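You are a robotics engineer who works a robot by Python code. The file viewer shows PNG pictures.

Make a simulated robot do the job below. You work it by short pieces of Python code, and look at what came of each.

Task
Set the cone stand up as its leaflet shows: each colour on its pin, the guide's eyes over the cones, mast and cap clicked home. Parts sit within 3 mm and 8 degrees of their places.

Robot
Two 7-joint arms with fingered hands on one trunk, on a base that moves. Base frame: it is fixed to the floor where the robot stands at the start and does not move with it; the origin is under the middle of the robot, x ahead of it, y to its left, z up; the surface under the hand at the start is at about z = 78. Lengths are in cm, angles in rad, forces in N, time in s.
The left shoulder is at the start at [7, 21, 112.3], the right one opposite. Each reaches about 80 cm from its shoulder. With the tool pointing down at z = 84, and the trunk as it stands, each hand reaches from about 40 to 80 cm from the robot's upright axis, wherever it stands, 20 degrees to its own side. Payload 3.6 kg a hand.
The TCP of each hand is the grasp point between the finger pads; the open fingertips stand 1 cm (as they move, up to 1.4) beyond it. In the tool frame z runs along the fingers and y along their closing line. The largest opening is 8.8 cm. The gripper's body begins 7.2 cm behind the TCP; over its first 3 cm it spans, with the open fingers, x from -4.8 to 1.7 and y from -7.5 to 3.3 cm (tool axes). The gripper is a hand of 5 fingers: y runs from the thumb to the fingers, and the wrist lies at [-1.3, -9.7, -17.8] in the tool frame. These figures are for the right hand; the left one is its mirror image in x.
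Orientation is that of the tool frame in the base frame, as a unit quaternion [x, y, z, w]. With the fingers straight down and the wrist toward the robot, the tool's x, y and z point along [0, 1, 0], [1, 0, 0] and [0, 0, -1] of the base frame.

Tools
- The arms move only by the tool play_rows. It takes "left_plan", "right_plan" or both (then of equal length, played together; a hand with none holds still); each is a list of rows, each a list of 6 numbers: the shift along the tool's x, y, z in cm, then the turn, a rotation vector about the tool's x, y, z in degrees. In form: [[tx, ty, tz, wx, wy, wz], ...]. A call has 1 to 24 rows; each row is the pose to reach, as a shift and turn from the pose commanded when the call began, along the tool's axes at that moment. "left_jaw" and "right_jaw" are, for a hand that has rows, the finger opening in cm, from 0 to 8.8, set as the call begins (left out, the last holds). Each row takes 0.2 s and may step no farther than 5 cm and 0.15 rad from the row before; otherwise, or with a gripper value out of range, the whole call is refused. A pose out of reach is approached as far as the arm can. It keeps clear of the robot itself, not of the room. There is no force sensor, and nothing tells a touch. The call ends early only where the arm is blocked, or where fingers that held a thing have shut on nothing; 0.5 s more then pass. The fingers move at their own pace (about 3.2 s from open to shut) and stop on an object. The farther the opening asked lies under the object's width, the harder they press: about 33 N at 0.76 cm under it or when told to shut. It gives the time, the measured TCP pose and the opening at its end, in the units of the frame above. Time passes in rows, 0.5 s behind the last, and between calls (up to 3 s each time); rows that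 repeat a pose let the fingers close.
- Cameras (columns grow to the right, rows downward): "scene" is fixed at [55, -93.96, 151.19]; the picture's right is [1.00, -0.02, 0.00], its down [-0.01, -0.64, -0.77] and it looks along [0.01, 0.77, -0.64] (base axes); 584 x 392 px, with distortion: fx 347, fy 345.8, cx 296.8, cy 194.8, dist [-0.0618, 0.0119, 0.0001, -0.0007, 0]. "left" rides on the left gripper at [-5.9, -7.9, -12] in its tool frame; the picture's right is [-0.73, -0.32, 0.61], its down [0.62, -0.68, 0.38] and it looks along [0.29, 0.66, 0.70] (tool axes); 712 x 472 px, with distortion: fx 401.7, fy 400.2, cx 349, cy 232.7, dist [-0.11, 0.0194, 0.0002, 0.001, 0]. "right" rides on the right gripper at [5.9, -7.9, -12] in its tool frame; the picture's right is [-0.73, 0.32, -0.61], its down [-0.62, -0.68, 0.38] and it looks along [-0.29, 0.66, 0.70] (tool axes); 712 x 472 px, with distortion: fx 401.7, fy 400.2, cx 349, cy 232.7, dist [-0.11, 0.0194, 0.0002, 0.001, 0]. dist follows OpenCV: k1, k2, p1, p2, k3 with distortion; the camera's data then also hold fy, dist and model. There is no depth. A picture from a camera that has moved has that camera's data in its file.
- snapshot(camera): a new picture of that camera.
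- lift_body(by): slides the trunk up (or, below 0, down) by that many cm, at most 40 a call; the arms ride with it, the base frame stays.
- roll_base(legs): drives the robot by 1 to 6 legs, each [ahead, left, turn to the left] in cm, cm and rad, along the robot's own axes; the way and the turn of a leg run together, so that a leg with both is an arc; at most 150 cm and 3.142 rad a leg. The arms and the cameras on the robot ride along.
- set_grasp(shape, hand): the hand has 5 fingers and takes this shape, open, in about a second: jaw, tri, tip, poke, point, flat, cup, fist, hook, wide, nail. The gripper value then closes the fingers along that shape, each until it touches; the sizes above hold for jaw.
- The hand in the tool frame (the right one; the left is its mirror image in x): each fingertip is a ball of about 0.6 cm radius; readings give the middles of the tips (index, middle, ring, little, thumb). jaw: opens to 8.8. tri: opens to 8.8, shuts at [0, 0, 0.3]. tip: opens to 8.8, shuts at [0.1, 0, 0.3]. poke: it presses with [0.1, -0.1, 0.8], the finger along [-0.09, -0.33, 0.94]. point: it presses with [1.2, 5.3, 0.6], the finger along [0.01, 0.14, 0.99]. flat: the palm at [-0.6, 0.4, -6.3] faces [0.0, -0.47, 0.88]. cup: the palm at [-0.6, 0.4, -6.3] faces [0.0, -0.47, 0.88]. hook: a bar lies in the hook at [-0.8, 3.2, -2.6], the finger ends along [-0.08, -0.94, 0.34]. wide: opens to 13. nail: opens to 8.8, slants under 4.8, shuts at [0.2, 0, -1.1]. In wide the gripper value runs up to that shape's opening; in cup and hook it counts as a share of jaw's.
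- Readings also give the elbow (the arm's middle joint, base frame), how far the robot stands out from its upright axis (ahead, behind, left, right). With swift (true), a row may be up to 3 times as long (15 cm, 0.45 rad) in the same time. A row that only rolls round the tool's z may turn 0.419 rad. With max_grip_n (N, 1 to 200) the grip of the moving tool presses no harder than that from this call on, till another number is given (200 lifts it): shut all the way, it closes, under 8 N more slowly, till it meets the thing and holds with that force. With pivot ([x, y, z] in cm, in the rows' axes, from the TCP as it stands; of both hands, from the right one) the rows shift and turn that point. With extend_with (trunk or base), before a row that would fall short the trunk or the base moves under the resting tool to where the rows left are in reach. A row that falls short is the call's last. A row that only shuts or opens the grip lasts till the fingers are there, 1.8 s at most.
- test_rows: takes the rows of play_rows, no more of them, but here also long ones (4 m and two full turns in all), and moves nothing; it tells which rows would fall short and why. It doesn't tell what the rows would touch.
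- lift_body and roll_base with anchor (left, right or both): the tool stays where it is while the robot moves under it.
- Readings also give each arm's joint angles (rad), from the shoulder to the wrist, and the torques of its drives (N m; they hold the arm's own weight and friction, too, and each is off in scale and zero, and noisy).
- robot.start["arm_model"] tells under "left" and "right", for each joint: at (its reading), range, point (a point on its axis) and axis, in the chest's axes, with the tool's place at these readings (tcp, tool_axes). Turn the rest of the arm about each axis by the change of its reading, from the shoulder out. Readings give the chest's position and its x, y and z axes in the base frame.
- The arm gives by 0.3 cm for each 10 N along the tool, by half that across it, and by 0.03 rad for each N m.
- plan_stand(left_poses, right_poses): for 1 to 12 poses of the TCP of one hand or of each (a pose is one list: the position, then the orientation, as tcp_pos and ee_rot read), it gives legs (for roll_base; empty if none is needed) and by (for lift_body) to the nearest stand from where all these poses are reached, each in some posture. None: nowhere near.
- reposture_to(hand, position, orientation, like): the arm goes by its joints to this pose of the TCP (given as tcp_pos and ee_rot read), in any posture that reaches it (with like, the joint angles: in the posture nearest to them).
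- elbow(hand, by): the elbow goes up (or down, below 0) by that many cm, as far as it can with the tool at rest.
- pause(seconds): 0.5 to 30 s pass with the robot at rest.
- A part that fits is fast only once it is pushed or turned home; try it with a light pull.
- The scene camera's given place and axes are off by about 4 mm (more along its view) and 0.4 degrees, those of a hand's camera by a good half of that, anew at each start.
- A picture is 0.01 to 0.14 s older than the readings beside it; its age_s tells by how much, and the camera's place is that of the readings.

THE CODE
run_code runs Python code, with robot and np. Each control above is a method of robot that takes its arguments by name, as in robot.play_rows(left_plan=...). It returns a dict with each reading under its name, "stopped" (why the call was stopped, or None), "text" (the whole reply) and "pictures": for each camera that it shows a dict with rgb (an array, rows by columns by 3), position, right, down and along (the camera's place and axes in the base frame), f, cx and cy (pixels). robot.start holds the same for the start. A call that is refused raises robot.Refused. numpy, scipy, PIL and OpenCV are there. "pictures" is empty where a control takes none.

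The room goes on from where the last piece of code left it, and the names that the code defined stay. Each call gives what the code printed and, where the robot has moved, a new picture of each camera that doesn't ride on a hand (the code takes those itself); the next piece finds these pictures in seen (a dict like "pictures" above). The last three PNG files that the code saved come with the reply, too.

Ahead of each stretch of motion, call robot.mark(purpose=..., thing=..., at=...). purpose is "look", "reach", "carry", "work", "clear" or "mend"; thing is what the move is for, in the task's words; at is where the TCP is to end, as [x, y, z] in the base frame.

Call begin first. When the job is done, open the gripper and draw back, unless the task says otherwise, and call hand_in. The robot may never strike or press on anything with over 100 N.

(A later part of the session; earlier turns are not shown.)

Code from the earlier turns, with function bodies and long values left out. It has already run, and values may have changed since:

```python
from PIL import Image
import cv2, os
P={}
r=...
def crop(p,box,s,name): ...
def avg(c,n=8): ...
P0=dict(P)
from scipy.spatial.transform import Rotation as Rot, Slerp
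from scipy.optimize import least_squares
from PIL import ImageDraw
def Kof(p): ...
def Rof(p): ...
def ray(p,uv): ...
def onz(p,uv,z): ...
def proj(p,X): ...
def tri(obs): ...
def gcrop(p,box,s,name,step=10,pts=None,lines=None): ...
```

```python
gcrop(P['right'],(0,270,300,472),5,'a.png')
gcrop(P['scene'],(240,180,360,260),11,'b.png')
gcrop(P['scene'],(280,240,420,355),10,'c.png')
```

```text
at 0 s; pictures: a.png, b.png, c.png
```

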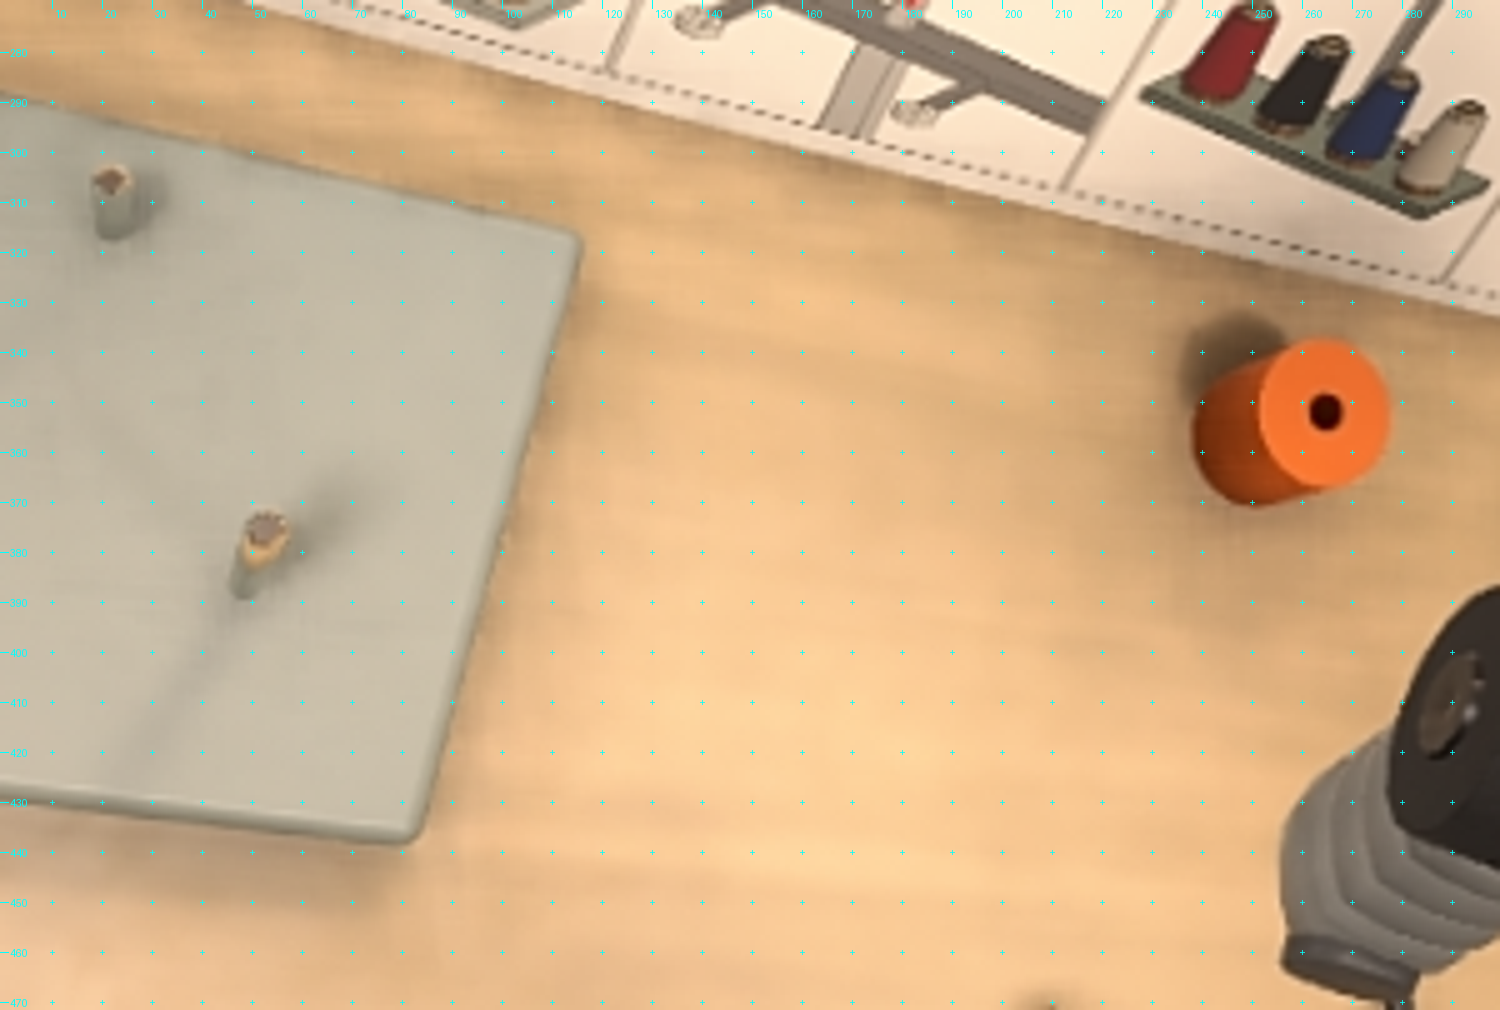

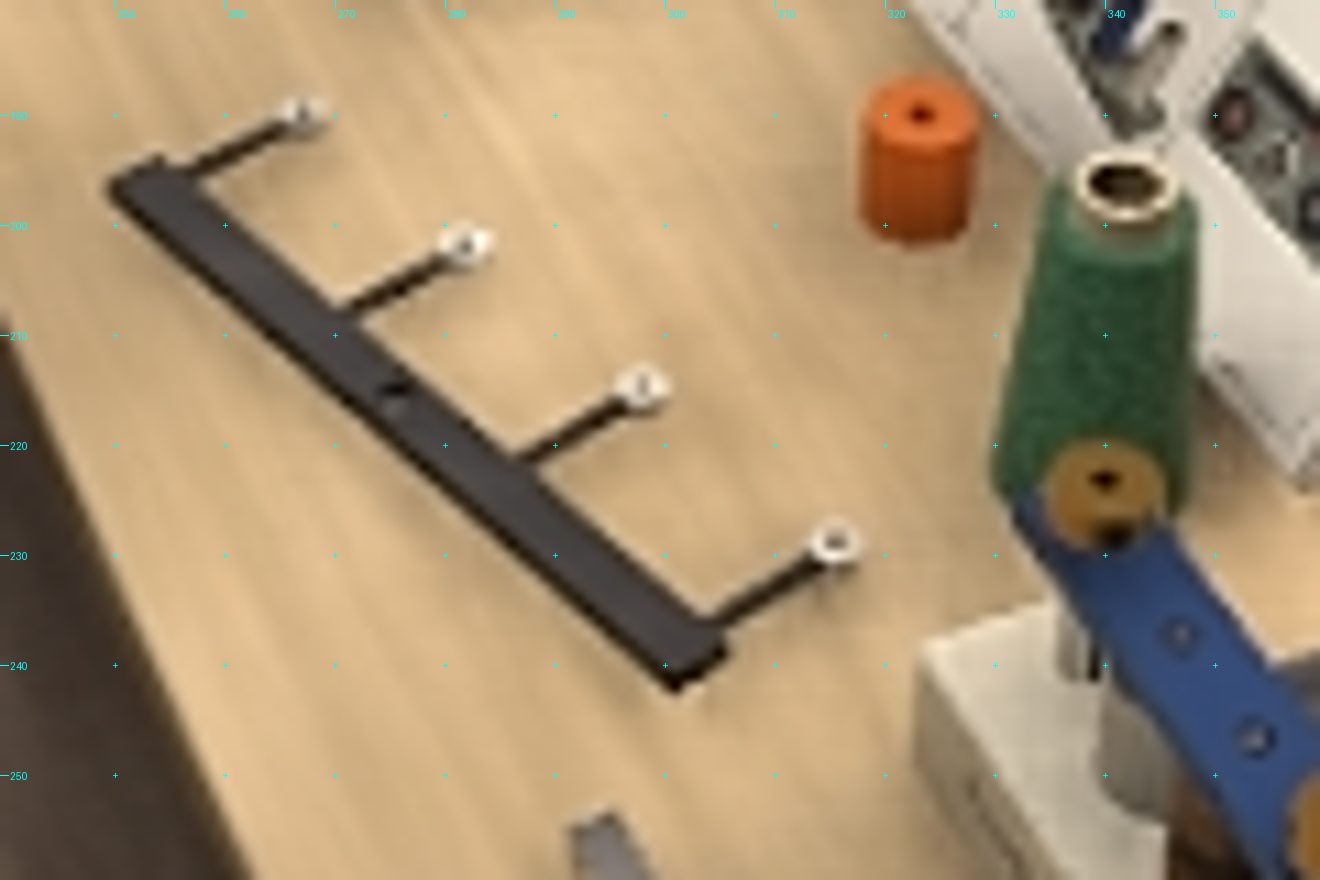

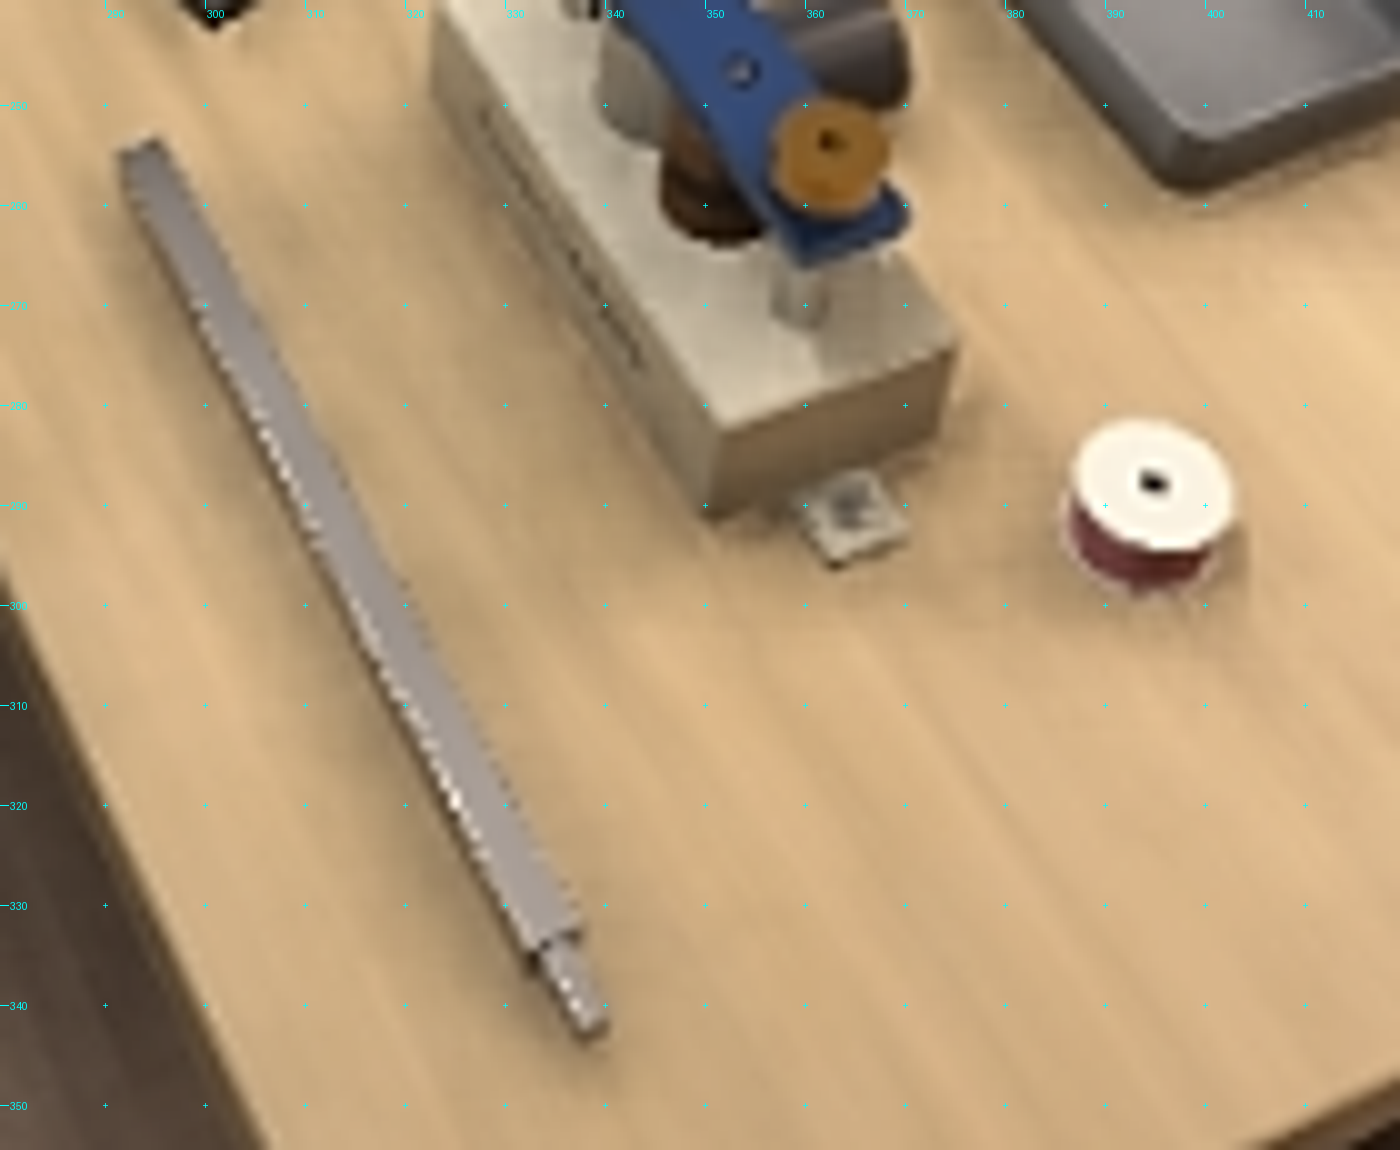

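```python
S,L,R_=P['scene'],P['left'],P['right']
T={'pin1top':[(S,(259.8,118.5)),(L,(601,196.8))],
'pin1bot':[(S,(261,136)),(L,(611.5,233))],
'pin2top':[(S,(266.5,127)),(L,(645,123.5))],
'pin2bot':[(S,(267.5,145.3)),(L,(650.3,169.5))],
'pin3top':[(S,(273.7,136.4)),(L,(686,54))],
'pin3bot':[(S,(274.6,155.7)),(L,(686.3,108))],
'pin4top':[(S,(281.8,147.3)),(R_,(52.7,375.5))],
'pin4bot':[(S,(282.3,167)),(R_,(49,386))],
'sptop':[(S,(292.4,151)),(R_,(22,306)),(L,(647.2,51.3))],
'spbot':[(S,(292.4,158)),(R_,(22.5,314)),(L,(649.5,70.5))],
'sock':[(S,(284.3,141.1)),(L,(613.7,110.5))],
'redtop':[(S,(249.6,105)),(L,(544.6,297.2))],
'ad1':[(S,(261.2,109)),(L,(450.7,348.8))],
'ad2':[(S,(227.5,119.5)),(L,(621.6,423.2))],
'c_fr':[(S,(276,176.3)),(R_,(83,437))],
'c_br':[(S,(305.4,169)),(R_,(116,317))],
'c_fl':[(S,(249.3,133.8)),(L,(630,283))],
'c_bl':[(S,(274.5,129)),(L,(531,236))],
'roller':[(S,(323.2,189.8)),(R_,(264.6,351.8))],
'spool':[(S,(394.8,287.8)),(R_,(474.5,392.3))],
}
for k,o in T.items(): print(k,*tri(o))
for k,uv,z in [('mast0',(293.5,254.3),79.4),('mast1',(335,333.2),79.4),('masttip',(338.7,341.7),79.1),('g0',(251.7,195),78.8),('g1',(303.3,239),78.8),('gh',(275.5,215.2),78.8),('e1',(267,190),78.8),('e4',(315.4,229),78.8),('blue',(220,94.2),87.5),('black',(228,124.2),87.5),('white',(240.2,143.8),87.5),('green',(342,196.2),87.5),('ad3',(247,101.5),82),('ad4',(225,101.5),82),
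 ('tab1',(196.5,111),78),('tab2',(324,391),78),('tab3',(514,300),78),('leafL1',(261,100),78),('leafL2',(294.5,140),78),('leafR1',(301.5,154),78),('leafR2',(358,224),78),('feed',(350.5,291.5),78),('feed2',(373,285),78),('feed3',(322.5,249),78)]:
    print(k,onz(S,uv,z))
print('cap',onz(L,(517.5,114.5),80),onz(L,(521,121.5),78))
print('leaf corners',onz(L,(594.5,94),78),onz(L,(543,158),78))
print(tri([(S,(416.5,139)),(R_,(470,180))]))
```

```text
pin1top [43.603 30.547 87.931] [array([ 2.2, -1.1]), array([0.4, 0.3])]
pin1bot [43.557 30.645 79.911] [array([ 2.1, -1. ]), array([0.4, 0.3])]
pin2top [46.531 23.295 88.042] [array([ 2.1, -1.1]), array([0.4, 0.3])]
pin2bot [46.508 23.329 79.913] [array([ 2.1, -1. ]), array([0.4, 0.3])]
pin3top [49.416 15.999 88.126] [array([ 1.9, -1.1]), array([0.4, 0.3])]
pin3bot [49.51  15.933 79.862] [array([ 2.1, -1. ]), array([0.5, 0.4])]
pin4top [52.423  8.459 87.815] [array([ 2. , -0.3]), array([-0.2,  0.3])]
pin4bot [52.372  8.442 79.52 ] [array([ 1.9, -0.2]), array([-0.2,  0.4])]
sptop [56.143 14.267 82.939] [array([ 2. , -1.1]), array([-0. , -0.5]), array([1.1, 0.5])]
spbot [56.15  14.286 79.808] [array([ 2.1, -1. ]), array([-0.1, -0.2]), array([0.8, 0.4])]
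sock [53.076 21.682 82.795] [array([ 1.9, -1.2]), array([0.5, 0.3])]
redtop [38.784 39.654 89.373] [array([ 1.8, -0.9]), array([0.3, 0.2])]
ad1 [42.431 50.893 82.232] [array([ 1.7, -1. ]), array([0.3, 0.3])]
ad2 [28.775 41.135 81.939] [array([ 2.2, -0.4]), array([0.3, 0.3])]
c_fr [50.286  3.377 79.099] [array([ 2.1, -0.2]), array([-0.2,  0.4])]
c_br [60.723  7.629 79.284] [array([ 2.1, -0.7]), array([-0.3,  0.5])]
c_fl [38.531 32.727 79.706] [array([ 1.9, -0.7]), array([0.3, 0.3])]
c_bl [48.822 36.88  79.759] [array([ 1.9, -1.2]), array([0.5, 0.4])]
roller [65.733 -7.313 81.662] [array([ 2.1, -0.8]), array([-0.3,  0.7])]
spool [ 80.262 -44.188  80.21 ] [array([ 1.5, -0.8]), array([-0.5,  1.1])]
mast0 [ 55.255 -32.474  79.4  ]
mast1 [ 64.139 -55.414  79.4  ]
masttip [ 64.785 -57.258  79.1  ]
g0 [41.872 -6.436 78.8  ]
g1 [ 58.098 -26.348  78.8  ]
gh [ 49.936 -16.282  78.8  ]
e1 [46.755 -3.912 78.8  ]
e4 [ 61.766 -22.429  78.8  ]
blue [23.291 54.539 87.5  ]
black [30.797 26.036 87.5  ]
white [37.078 11.427 87.5  ]
green [ 69.368 -17.975  87.5  ]
ad3 [34.561 58.527 82.   ]
ad4 [24.223 58.849 82.   ]
tab1 [10.392 57.548 78.   ]
tab2 [ 60.919 -66.997  78.   ]
tab3 [109.584 -47.515  78.   ]
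leafL1 [40.2   68.919 78.   ]
leafL2 [56.352 29.672 78.   ]
leafR1 [58.911 19.085 78.   ]
leafR2 [ 74.786 -19.79   78.   ]
feed [ 69.279 -43.655  78.   ]
feed2 [ 75.245 -41.863  78.   ]
feed3 [ 63.355 -29.506  78.   ]
cap [63.896 27.772 80.   ] [64.251 27.688 78.   ]
leaf corners [60.001 19.27  78.   ] [57.364 29.369 78.   ]
(array([ 88.613, -12.903, 102.218]), [array([-2.4,  3.4]), array([ 0.9, -1.6])])
at 0 s; pictures: none, as the robot has not moved
```

```python
TH=np.radians(21.7); Vv=np.array([np.cos(TH),np.sin(TH),0]); Uv=np.array([np.sin(TH),-np.cos(TH),0]); Zv=np.array([0,0,1.])
MT=np.array([Uv,Vv,Zv]).T
def W(u,v,z): return MT@np.array([u,v,z],float)
def UV(X): return np.array(X,float)@MT
def Rz(deg): return Rot.from_euler('z',deg,degrees=True).as_matrix()
def Rax(ax,deg): return Rot.from_rotvec(np.array(ax,float)/np.linalg.norm(ax)*np.radians(deg)).as_matrix()
RD=np.array([[0,1,0],[1,0,0],[0,0,-1.]]).T
def down(yaw): return Rz(np.degrees(TH)+yaw)@RD   # yaw relative to v
AM=robot.start['arm_model']
def fk(h,q,full=False):
    m=AM[h]; Rm=np.eye(3); t=np.zeros(3); pts=[]
    for i in range(7):
        a=np.array(m['axis'][i]); a=a/np.linalg.norm(a); p=np.array(m['point'][i])
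        pts.append(Rm@p+t)
        Ri=cv2.Rodrigues(a*(q[i]-m['at'][i]))[0]
        t=Rm@(p-Ri@p)+t; Rm=Rm@Ri
    X=Rm@np.array(m['tcp'])+t; Ro=Rm@np.array(m['tool_axes']).T
    return (X,Ro,np.array(pts)) if full else (X,Ro)
def ik(h,X,Ro,chest,q0=None,wc=0.3,wq=0.3):
    cp,cR=chest; Xl=cR.T@(X-cp); Rl=cR.T@Ro
    rg=np.array(AM[h]['range']); mid=rg.mean(1); half=(rg[:,1]-rg[:,0])/2
    if q0 is None: q0=np.array(AM[h]['at'])
    q0=np.clip(q0,rg[:,0]+1e-3,rg[:,1]-1e-3)
    def f(q):
        x,r=fk(h,q)
        return np.r_[(x-Xl)*3,cv2.Rodrigues(r@Rl.T)[0].ravel()*90,wc*((q-mid)/half)**3,wq*(q-q0)*.3]
    s=least_squares(f,q0,bounds=(rg[:,0],rg[:,1]),max_nfev=60)
    x,r,pts=fk(h,s.x,True)
    return dict(q=s.x,err=np.linalg.norm(s.fun[:3])/3,aerr=np.degrees(np.linalg.norm(s.fun[3:6])/90),marg=np.min(half-np.abs(s.x-mid)),elbow=UV(cR@pts[3]+cp),wrist=UV(cR@pts[5]+cp))
def chestat(u,v,yaw=0,z=112.35): return W(u,v,z),Rz(np.degrees(TH)+yaw)
def show(n,s): print(n,'q',np.round(s['q'],2),'err %.2f %.1f marg %.2f'%(s['err'],s['aerr'],s['marg']),'elb',np.round(s['elbow']),'wr',np.round(s['wrist']))
for k,uv,z in [('wall',(55,380),0),('wall2',(64,240),0),('leg',(229,231),0),('basef',(222,258),22),('basef2',(200,320),22),('baser',(108,305),22)]: print(k,onz(S,uv,z),UV(onz(S,uv,z)))
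def side(yaw): return Rz(yaw)@Rax(Vv,-90)@down(0)
print(UV(side(0).T))
for st in [(40,-3),(45,-3),(50,-5)]:
    ch=chestat(*st); print(st)
    show('mast',ik('left',W(63,39.2,79),down(0),ch))
    for y in (0,45,70): show('spool%d'%y,ik('right',W(70.7,58.3,79.5),down(y),ch))
for st in [(-5,-3),(-10,0)]:
    ch=chestat(*st); print(st)
    show('spoolplace',ik('right',W(7.45,57.4,81),down(70),ch))
    show('cap',ik('right',W(-2.1,69.7,79.5),down(0),ch))
    for y in (0,90): show('mastin%d'%y,ik('left',W(-.56,57.3,94),side(y),ch))
    show('ad4',ik('left',W(-45,44,81),down(-30),ch))
    show('pin4',ik('left',W(11.5,51.8,82),down(-30),ch))
    show('white',ik('left',W(3,38.7,87),down(-30),ch))
```

```text
wall [-46.766 -33.601   0.   ] [ 13.928 -55.876   0.   ]
wall2 [-82.864  48.184   0.   ] [-75.408 -59.176   0.   ]
leg [16.548 54.647  0.   ] [-44.656  35.581   0.   ]
basef [21.127 14.908 22.   ] [-6.04  25.142 22.   ]
basef2 [ 16.778 -17.966  22.   ] [22.896  8.946 22.   ]
baser [-24.331 -10.819  22.   ] [  1.056 -26.607  22.   ]
[[-0.  0. -1.]
 [-0.  1.  0.]
 [ 1.  0. -0.]]
(40, -3)
mast q [ 1.34 -0.4  -1.89  1.24  0.79 -1.41  1.84] err 0.06 0.1 marg 0.00 elb [ 34.  30. 105.] wr [62. 30. 97.]
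spool0 q [ 1.39  0.92 -1.79  1.46 -2.16  0.7  -2.27] err 0.00 0.0 marg 0.70 elb [ 84.  24. 108.] wr [72. 49. 97.]
spool45 q [ 1.84  0.78 -2.57  1.53 -1.61  0.11 -3.  ] err 3.77 11.7 marg 0.00 elb [ 82.  26. 116.] wr [73. 46. 96.]
spool70 q [ 1.28  0.37 -2.57  0.03 -2.86 -1.38 -1.79] err 1.68 5.2 marg 0.00 elb [ 71.  31. 102.] wr [82. 57. 95.]
(45, -3)
mast q [ 1.52 -0.3  -2.04  1.48  0.91 -1.33  2.02] err 0.00 0.0 marg 0.08 elb [ 36.  32. 110.] wr [62. 30. 97.]
spool0 q [ 1.48  0.82 -1.93  1.51 -2.23  0.73 -2.06] err 0.00 0.0 marg 0.63 elb [ 87.  26. 109.] wr [72. 49. 97.]
spool45 q [ 1.8   0.72 -2.48  1.52 -1.57  0.16 -3.  ] err 2.91 8.9 marg 0.00 elb [ 85.  28. 116.] wr [75. 48. 97.]
spool70 q [ 1.27  0.29 -2.57  0.03 -2.86 -1.34 -1.73] err 2.68 6.3 marg 0.00 elb [ 74.  32. 101.] wr [83. 59. 95.]
(50, -5)
mast q [ 1.55 -0.14 -2.06  1.61  0.87 -1.3   2.03] err 0.00 0.0 marg 0.12 elb [ 36.  32. 111.] wr [62. 30. 97.]
spool0 q [ 1.46  0.68 -1.89  1.42 -2.23  0.78 -2.02] err 0.00 0.0 marg 0.63 elb [ 88.  27. 109.] wr [72. 49. 97.]
spool45 q [ 1.69  0.65 -2.31  1.43 -1.57  0.27 -3.  ] err 2.59 7.7 marg 0.00 elb [ 88.  28. 114.] wr [75. 48. 97.]
spool70 q [ 1.55  0.4  -2.57  0.74 -2.86 -0.86 -1.8 ] err 1.47 7.9 marg 0.00 elb [ 82.  31. 109.] wr [82. 56. 94.]
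(-5, -3)
spoolplace q [ 1.87  0.44 -2.57  1.61 -1.64  0.03 -3.  ] err 4.34 13.6 marg 0.00 elb [ 28.  32. 118.] wr [14. 47. 97.]
cap q [ 1.3  -0.19 -1.51  0.2  -2.08  0.75 -2.56] err 0.46 0.4 marg 0.16 elb [  8.  32. 105.] wr [-1. 59. 97.]
mastin0 q [ 0.69  0.39 -0.83  1.45  1.81 -0.26  0.51] err 0.00 0.0 marg 0.79 elb [-35.  24.  91.] wr [-18.  48.  93.]
mastin90 q [ 0.49 -0.4  -0.69  1.17  1.64  1.41 -0.22] err 0.48 1.2 marg 0.00 elb [-12.  19.  89.] wr [ 8. 39. 93.]
ad4 q [ 0.51  1.42 -0.83  1.73  1.62 -0.66 -0.38] err 0.00 0.0 marg 0.75 elb [-56.   9. 108.] wr [-51.  36.  99.]
pin4 q [ 1.28 -0.06 -1.59  1.2   0.8  -1.02  0.92] err 0.00 0.0 marg 0.35 elb [-21.  33. 104.] wr [  6.  44. 100.]
white q [ 1.63  0.25 -1.89  2.04  0.81 -1.15  1.51] err 0.00 0.0 marg 0.26 elb [-31.  34. 114.] wr [ -3.  31. 105.]
(-10, 0)
spoolplace q [ 1.89  0.6  -2.57  1.72 -1.76  0.06 -3.  ] err 4.26 13.4 marg 0.00 elb [ 27.  32. 118.] wr [13. 47. 97.]
cap q [ 1.41  0.2  -1.84  0.88 -2.07  0.8  -2.14] err 0.00 0.0 marg 0.60 elb [ 14.  37. 107.] wr [-1. 60. 97.]
mastin0 q [ 0.62  0.29 -0.82  1.54  1.25 -0.25  0.97] err 0.00 0.0 marg 0.69 elb [-38.  26.  89.] wr [-18.  48.  93.]
mastin90 q [ 0.42 -0.4  -0.78  1.24 -1.52 -1.41  2.91] err 2.32 5.8 marg 0.00 elb [-17.  20.  88.] wr [ 5. 39. 92.]
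ad4 q [ 0.32  1.46 -0.7   1.96  1.37 -0.62 -0.07] err 0.00 0.0 marg 0.55 elb [-61.  11. 108.] wr [-51.  36.  99.]
pin4 q [-1.15  2.57  0.97  2.13  0.82 -0.55  1.5 ] err 24.55 14.8 marg 0.00 elb [-46.  32. 122.] wr [-20.  39. 109.]
white q [ 1.7   0.04 -1.92  1.98  0.86 -1.17  1.67] err 0.00 0.0 marg 0.24 elb [-29.  37. 115.] wr [ -3.  31. 105.]
at 0 s; pictures: none, as the robot has not moved
```

```python
qL=np.array([1.0,0.5,-1.3,1.6,1.2,-0.9,1.0]); qR=qL*np.array([1,1,1,1,-1,-1,-1])
for z in (118,123):
    for st in [(45,0),(50,0)]:
        ch=chestat(*st,z=z); print(st,z)
        show('mast',ik('left',W(68,39.2,79),down(0),ch,qL))
        show('mastup',ik('left',W(68,39.2,92),down(0),ch,qL))
        show('spool',ik('right',W(70.7,58.3,79.5),down(0),ch,qR))
    for st in [(-8,0)]:
        ch=chestat(*st,z=z); print(st,z)
        show('spoolplace',ik('right',W(7.45,57.4,81),down(10),ch,qR))
        show('cap',ik('right',W(-2.1,69.7,79.5),down(0),ch,qR))
        show('view',ik('right',W(28,50,92),down(35),ch,qR))
        show('mastin',ik('left',W(-.56,57.3,98),side(0),ch,qL))
        show('ad4',ik('left',W(-45,44,81),down(-30),ch,qL))
        show('pin4',ik('left',W(11.5,51.8,82),down(-30),ch,qL))
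        show('pin4h',ik('left',W(11.5,51.8,99),down(-30),ch,qL))
        show('pin1',ik('left',W(-12.3,51.8,82),down(-30),ch,qL))
        show('captop',ik('right',W(-.56,57.3,108),down(10),ch,qR))
```

```text
(45, 0) 118
mast q [ 1.15 -0.4  -1.93  1.21  0.62 -1.41  1.88] err 0.27 0.6 marg 0.00 elb [ 39.  31. 106.] wr [66. 30. 97.]
mastup q [ 1.67 -0.4  -1.9   1.46  1.08 -1.41  1.99] err 0.52 1.0 marg 0.00 elb [ 39.  34. 120.] wr [ 66.  30. 110.]
spool q [ 1.23  0.86 -1.75  1.54 -2.45  0.74 -2.  ] err 0.00 0.0 marg 0.42 elb [ 88.  27. 110.] wr [72. 49. 97.]
(50, 0) 118
mast q [ 1.33 -0.31 -2.07  1.44  0.75 -1.38  2.06] err 0.00 0.0 marg 0.04 elb [ 41.  34. 110.] wr [67. 30. 97.]
mastup q [ 1.86 -0.35 -2.04  1.66  1.19 -1.28  2.14] err 0.00 0.0 marg 0.05 elb [ 42.  34. 125.] wr [ 67.  30. 110.]
spool q [ 1.29  0.75 -1.84  1.56 -2.49  0.8  -1.84] err 0.00 0.0 marg 0.37 elb [ 90.  30. 111.] wr [72. 49. 97.]
(-8, 0) 118
spoolplace q [ 1.33  0.7  -1.86  1.61 -2.45  0.79 -1.94] err 0.00 0.0 marg 0.41 elb [ 31.  31. 111.] wr [10. 48. 99.]
cap q [ 1.28  0.04 -1.84  0.61 -2.06  0.69 -2.21] err 0.00 0.0 marg 0.45 elb [ 12.  36. 108.] wr [-1. 60. 97.]
view q [ 2.16  1.26 -2.57  1.91 -1.72  0.47 -3.  ] err 2.35 6.7 marg 0.00 elb [ 42.  17. 122.] wr [ 31.  41. 109.]
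mastin q [ 0.82  0.47 -1.19  1.53  1.26  0.04  1.24] err 0.00 0.0 marg 0.87 elb [-40.  29. 100.] wr [-18.  48.  97.]
ad4 q [ 0.57  1.42 -1.1   1.81  1.44 -0.46 -0.21] err 0.00 0.0 marg 0.70 elb [-59.  12. 113.] wr [-51.  36.  99.]
pin4 q [ 1.13 -0.15 -1.59  1.11  0.63 -1.    0.97] err 0.00 0.0 marg 0.25 elb [-21.  34. 105.] wr [  6.  44. 100.]
pin4h q [ 1.68 -0.11 -1.75  1.32  1.15 -1.05  1.09] err 0.00 0.0 marg 0.29 elb [-22.  37. 121.] wr [  6.  44. 117.]
pin1 q [ 1.05  0.59 -1.48  1.75  0.65 -0.95  0.82] err 0.00 0.0 marg 0.46 elb [-44.  30. 105.] wr [-18.  44. 100.]
captop q [ 2.02  0.54 -1.92  1.73 -1.78  1.06 -2.03] err 0.00 0.0 marg 0.35 elb [ 27.  32. 129.] wr [  2.  48. 126.]
(45, 0) 123
mast q [ 0.8  -0.39 -1.68  1.03  0.2  -1.4   1.64] err 0.00 0.0 marg 0.01 elb [ 39.  26. 104.] wr [67. 30. 97.]
mastup q [ 1.49 -0.4  -1.94  1.4   0.93 -1.41  1.98] err 0.57 1.2 marg 0.00 elb [ 39.  34. 120.] wr [ 66.  30. 110.]
spool q [ 1.08  0.8  -1.68  1.4  -2.53  0.67 -1.99] err 0.00 0.0 marg 0.33 elb [ 86.  27. 112.] wr [72. 49. 97.]
(50, 0) 123
mast q [ 1.04 -0.26 -1.95  1.3   0.47 -1.4   1.9 ] err 0.00 0.0 marg 0.01 elb [ 40.  31. 108.] wr [67. 30. 97.]
mastup q [ 1.67 -0.35 -2.07  1.6   1.04 -1.32  2.15] err 0.00 0.0 marg 0.05 elb [ 42.  35. 125.] wr [ 67.  30. 110.]
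spool q [ 1.16  0.7  -1.8   1.42 -2.58  0.73 -1.83] err 0.00 0.0 marg 0.28 elb [ 89.  30. 112.] wr [72. 49. 97.]
(-8, 0) 123
spoolplace q [ 1.17  0.65 -1.78  1.49 -2.55  0.74 -1.96] err 0.00 0.0 marg 0.31 elb [ 30.  31. 112.] wr [10. 48. 99.]
cap q [ 1.15 -0.14 -1.95  0.2  -1.79  0.53 -2.46] err 0.58 0.4 marg 0.16 elb [  6.  34. 110.] wr [-1. 59. 97.]
view q [ 2.    1.21 -2.57  1.83 -1.76  0.32 -3.  ] err 1.90 5.6 marg 0.00 elb [ 41.  19. 126.] wr [ 31.  41. 109.]
mastin q [ 0.88  0.45 -1.38  1.39  1.08  0.23  1.47] err 0.00 0.0 marg 0.85 elb [-40.  29. 105.] wr [-18.  48.  97.]
ad4 q [ 0.55  1.33 -1.18  1.69  1.44 -0.37 -0.27] err 0.00 0.0 marg 0.82 elb [-58.  13. 115.] wr [-51.  36.  99.]
pin4 q [ 1.   -0.2  -1.55  0.95  0.52 -0.9   0.9 ] err 0.00 0.0 marg 0.20 elb [-20.  32. 107.] wr [  6.  44. 100.]
pin4h q [ 1.53 -0.12 -1.73  1.3   1.   -1.05  1.1 ] err 0.00 0.0 marg 0.28 elb [-22.  37. 121.] wr [  6.  44. 117.]
pin1 q [ 0.94  0.55 -1.47  1.63  0.56 -0.87  0.8 ] err 0.00 0.0 marg 0.55 elb [-42.  29. 107.] wr [-18.  44. 100.]
captop q [ 1.88  0.56 -1.89  1.76 -1.93  1.06 -1.97] err 0.00 0.0 marg 0.36 elb [ 27.  33. 131.] wr [  2.  48. 126.]
at 0 s; pictures: none, as the robot has not moved
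```

```python
ST=dict(robot.start)
EPOCH=0; PICS=[]
for h in ('left','right'):
    P0[h].update(h=h,epoch=0,tcp=np.array(ST[h+'_tcp_pos']),quat=np.array(ST[h+'_ee_rot']),tips=np.array(ST[h+'_fingertips']),id=len(PICS)); PICS.append(P0[h])
def upd(r):
    ST.update({k:v for k,v in r.items() if k!='pictures'}); return r
def pose(h): return np.array(ST[h+'_tcp_pos'],float),Rot.from_quat(ST[h+'_ee_rot']).as_matrix()
def chest(): return np.array(ST['chest position']),np.array(ST['chest axes']).T
def snap(h,n=4):
    p=avg(h,n)
    if h!='scene': p.update(tcp=np.array(ST[h+'_tcp_pos']),quat=np.array(ST[h+'_ee_rot']),tips=np.array(ST[h+'_fingertips']))
    p.update(h=h,epoch=EPOCH,id=len(PICS)); PICS.append(p); return p
def status(hs=('left','right')):
    print('t',ST['clock'],'stopped',ST['stopped'],'chest',UV(ST['chest position']))
    for h in hs:
        X,Rm=pose(h); print(h,'uvz',UV(X),'open',ST[h+'_opening'],'q',np.round(ST[h+'_joint angles'],2),'elb',np.round(UV(ST[h+'_elbow'])))
def legto(u,v,yaw=0):
    cp,cR=chest(); hd=np.arctan2(cR[1,0],cR[0,0])
    D=(Rz(-np.degrees(hd))@(W(u,v,0)-cp))[:2]; th=TH+np.radians(yaw)-hd
    if abs(th)>1e-3:
        A=np.array([[np.sin(th),-(1-np.cos(th))],[1-np.cos(th),np.sin(th)]])/th; D=np.linalg.solve(A,D)
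    return [float(D[0]),float(D[1]),float(th)]
def mark(purpose,thing,X): robot.mark(purpose=purpose,thing=thing,at=[round(float(x),1) for x in X])
mark('reach','spool and mast',W(70.7,58.3,79.5))
upd(robot.lift_body(by=4.5))
leg=legto(54,-6); print(leg)
r=upd(robot.roll_base(legs=[leg])); EPOCH=1
print(r['text']); status()
a=snap('left'); b=snap('right')
gcrop(a,(0,0,712,472),2,'a.png',50); gcrop(b,(0,0,712,472),2,'b.png',50)
```

```text
[4.113182372515962, -54.59719865065518, 0.3787364476827695]
clock: 4.2
left_tcp_pos: [30.12, 1.27, 115.79]
left_ee_rot: [0.562, 0.827, -0.001, 0.0]
left_opening: 8.77
left_shape: jaw
left_fingertips: [[-0.52, 4.9, 0.21], [0.89, 4.95, 0.27], [2.3, 4.94, -0.02], [3.65, 4.83, -1.64], [0.02, -5.0, 0.12]]
left_joint angles: [0.857, 2.217, -0.6, 2.103, 2.025, -1.012, 0.133]
left_joint torques: [1.24, 9.18, 3.42, -1.89, 0.01, 0.53, -0.03]
left_elbow: [-6.82, -10.74, 130.06]
right_tcp_pos: [66.79, -30.72, 116.03]
right_ee_rot: [0.563, 0.826, -0.001, 0.0]
right_opening: 8.79
right_shape: jaw
right_fingertips: [[0.55, 4.88, 0.13], [-0.92, 4.99, 0.28], [-2.3, 4.96, -0.03], [-3.61, 4.83, -1.63], [-0.02, -5.03, 0.11]]
right_joint angles: [2.051, 0.262, -1.674, 1.471, -1.717, 1.412, -1.913]
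right_joint torques: [14.12, 1.27, 4.73, -0.82, -0.39, -0.37, -0.01]
right_elbow: [55.1, -64.65, 130.62]
trunk travel left (down, up): [-70.4, 23.6]
robot x, y, heading: [14.51, -52.36, 0.373]
stands out: [63.3, 26.7, 53.7, 32.7]
chest position: [14.49, -52.62, 116.86]
chest axes: [[0.9302, 0.3671, -0.0024], [-0.3671, 0.9302, 0.001], [0.0026, 0.0, 1.0]]
t 4.2 stopped None chest [ 54.249  -5.993 116.86 ]
left uvz [  9.957  28.455 115.79 ] open 8.77 q [ 0.86  2.22 -0.6   2.1   2.02 -1.01  0.13] elb [  7. -10. 130.]
right uvz [ 53.238  50.698 116.03 ] open 8.79 q [ 2.05  0.26 -1.67  1.47 -1.72  1.41 -1.91] elb [ 80.  27. 131.]
at 4 s; pictures: scene, a.png, b.png
```

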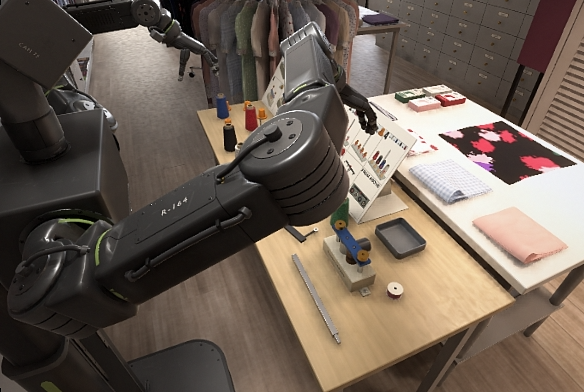

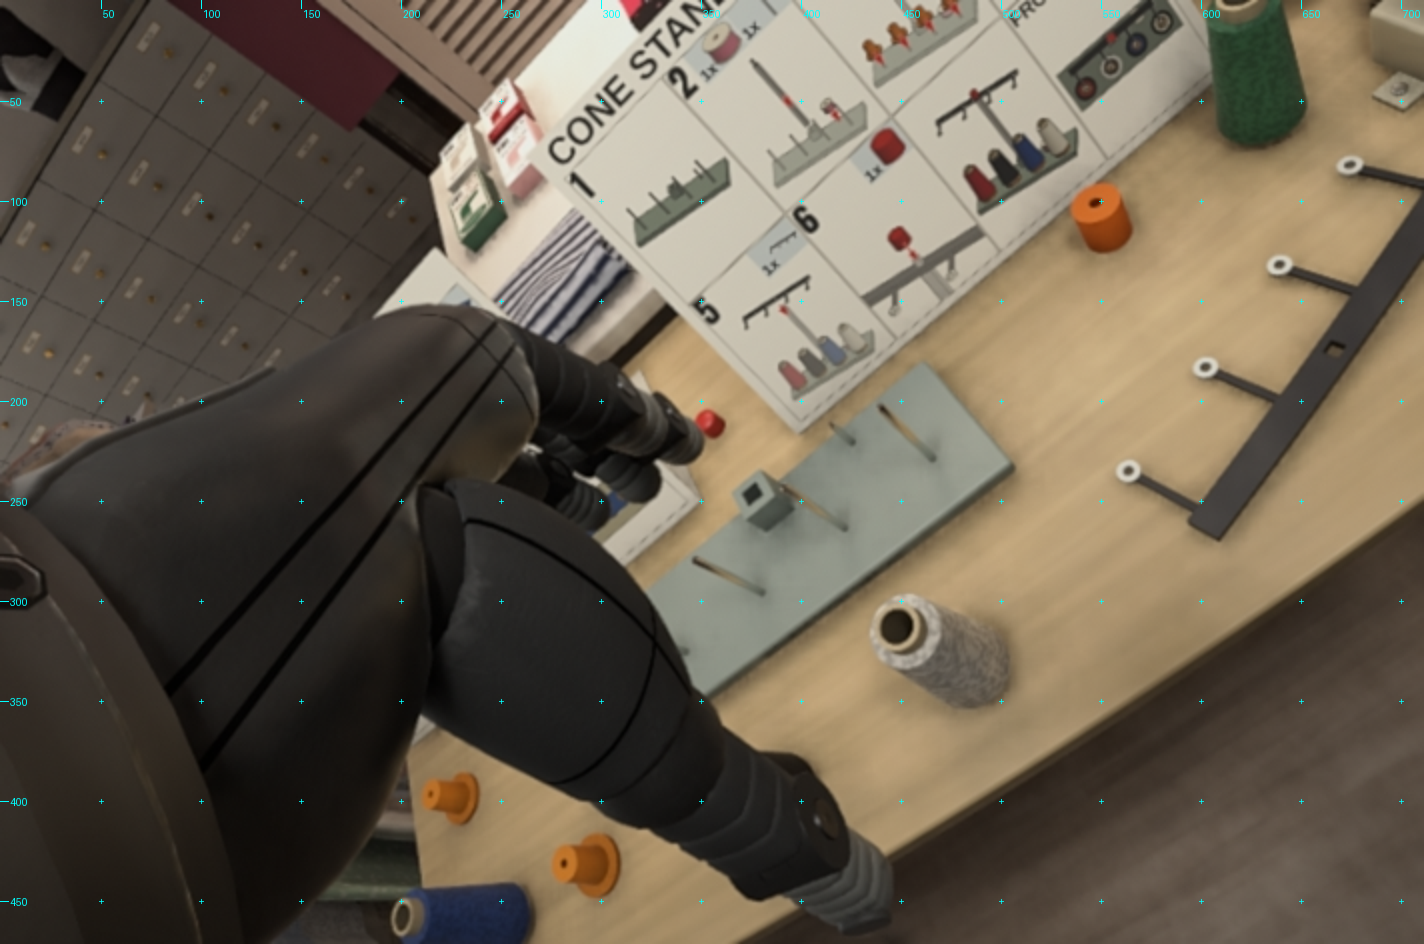

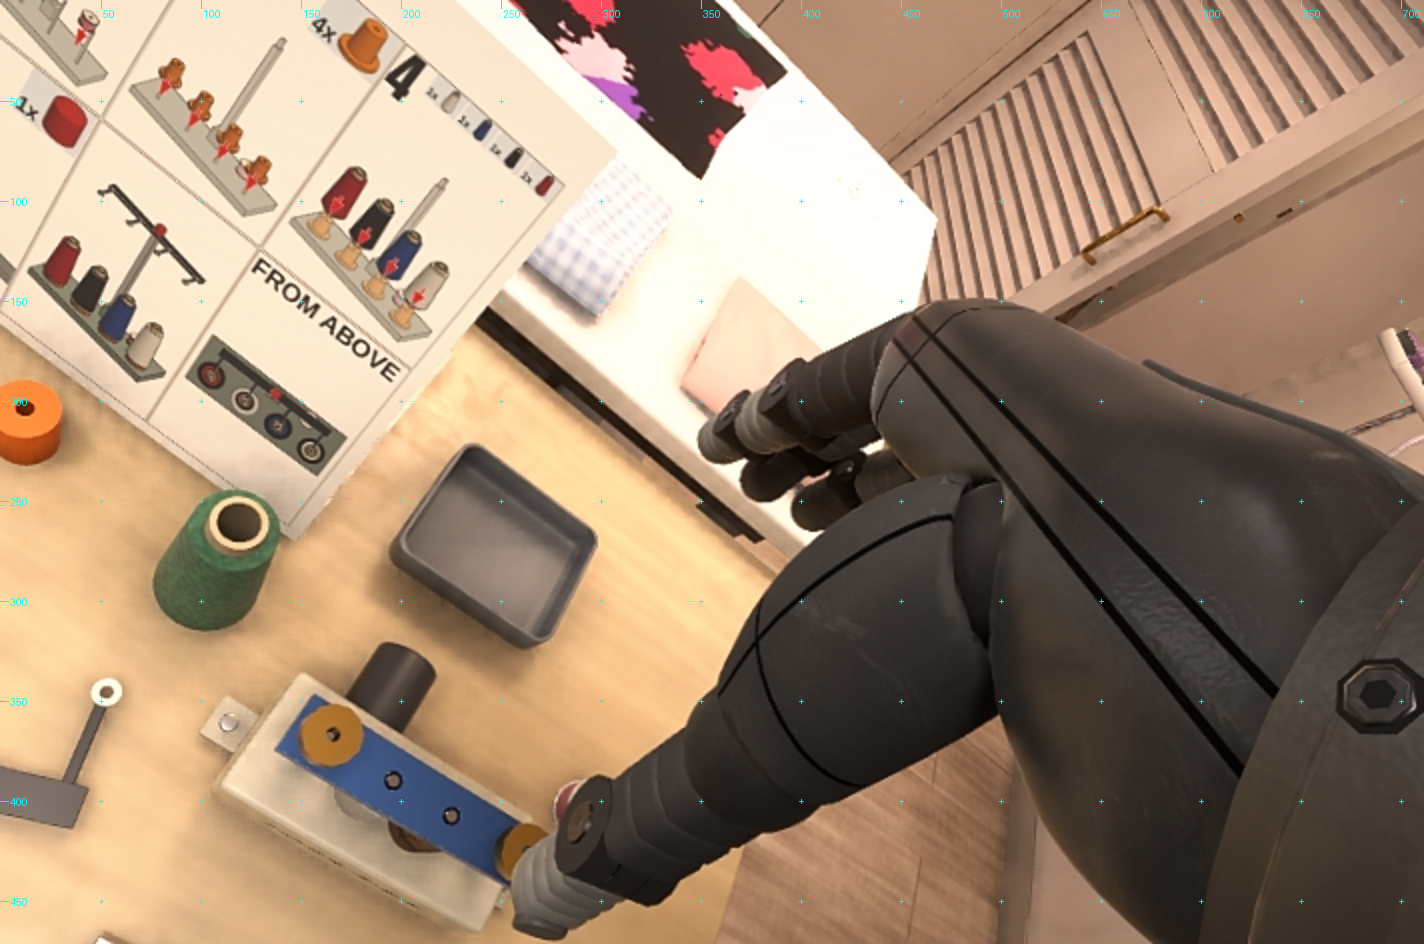

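```python
L1,R1=a,b
for k,o in {'knob1':[(R1,(166.5,366.7)),(R_,(445.5,423.5)),(S,(340,223))],
 'knob2':[(R1,(263.5,426)),(R_,(498.5,428)),(S,(362.4,253.5))],
 'roller':[(R1,(12.3,203.5)),(R_,(264.6,351.8)),(L1,(547,101))],
 'green':[(R1,(119.5,261)),(S,(342,196.2))],
 'e4':[(R1,(53,345.7)),(L1,(675,82))],
 'cap':[(L,(517.5,114.5)),(L1,(352.5,210))],
 'sock':[(L,(613.7,110.5)),(L1,(375.5,246.5))],
 }.items():
    X,e=tri(o); print(k,X,UV(X),e)
gcrop(L1,(540,60,712,290),6,'a.png')
gcrop(L1,(320,170,520,310),7,'b.png')
gcrop(R_,(360,360,530,472),8,'c.png')
```

```text
knob1 [ 67.921 -30.014  88.587] [53.001 52.01  88.587] [array([-0.5,  0. ]), array([0.1, 0.5]), array([ 2.3, -0.1])]
knob2 [ 72.033 -40.447  88.645] [64.215 51.973 88.645] [array([-1. ,  0.2]), array([0.5, 0.3]), array([ 2.5, -0.2])]
roller [65.8   -7.365 81.879] [31.172 58.413 81.879] [array([ 0.2, -0.4]), array([1.2, 0.1]), array([-0.2,  1.5])]
green [ 69.616 -19.384  88.899] [43.751 57.515 88.899] [array([-0.5,  0.4]), array([ 1.9, -0.6])]
e4 [ 62.44  -21.965  79.189] [43.496 49.894 79.189] [array([-0. , -0.5]), array([0.6, 0.1])]
cap [64.369 27.627 79.413] [-1.869 70.022 79.413] [array([0.1, 0.1]), array([-0.1, -0.2])]
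sock [53.472 21.494 82.379] [-0.199 57.63  82.379] [array([-0.3, -0.3]), array([0.2, 0.5])]
at 4 s; pictures: a.png, b.png, c.png
```

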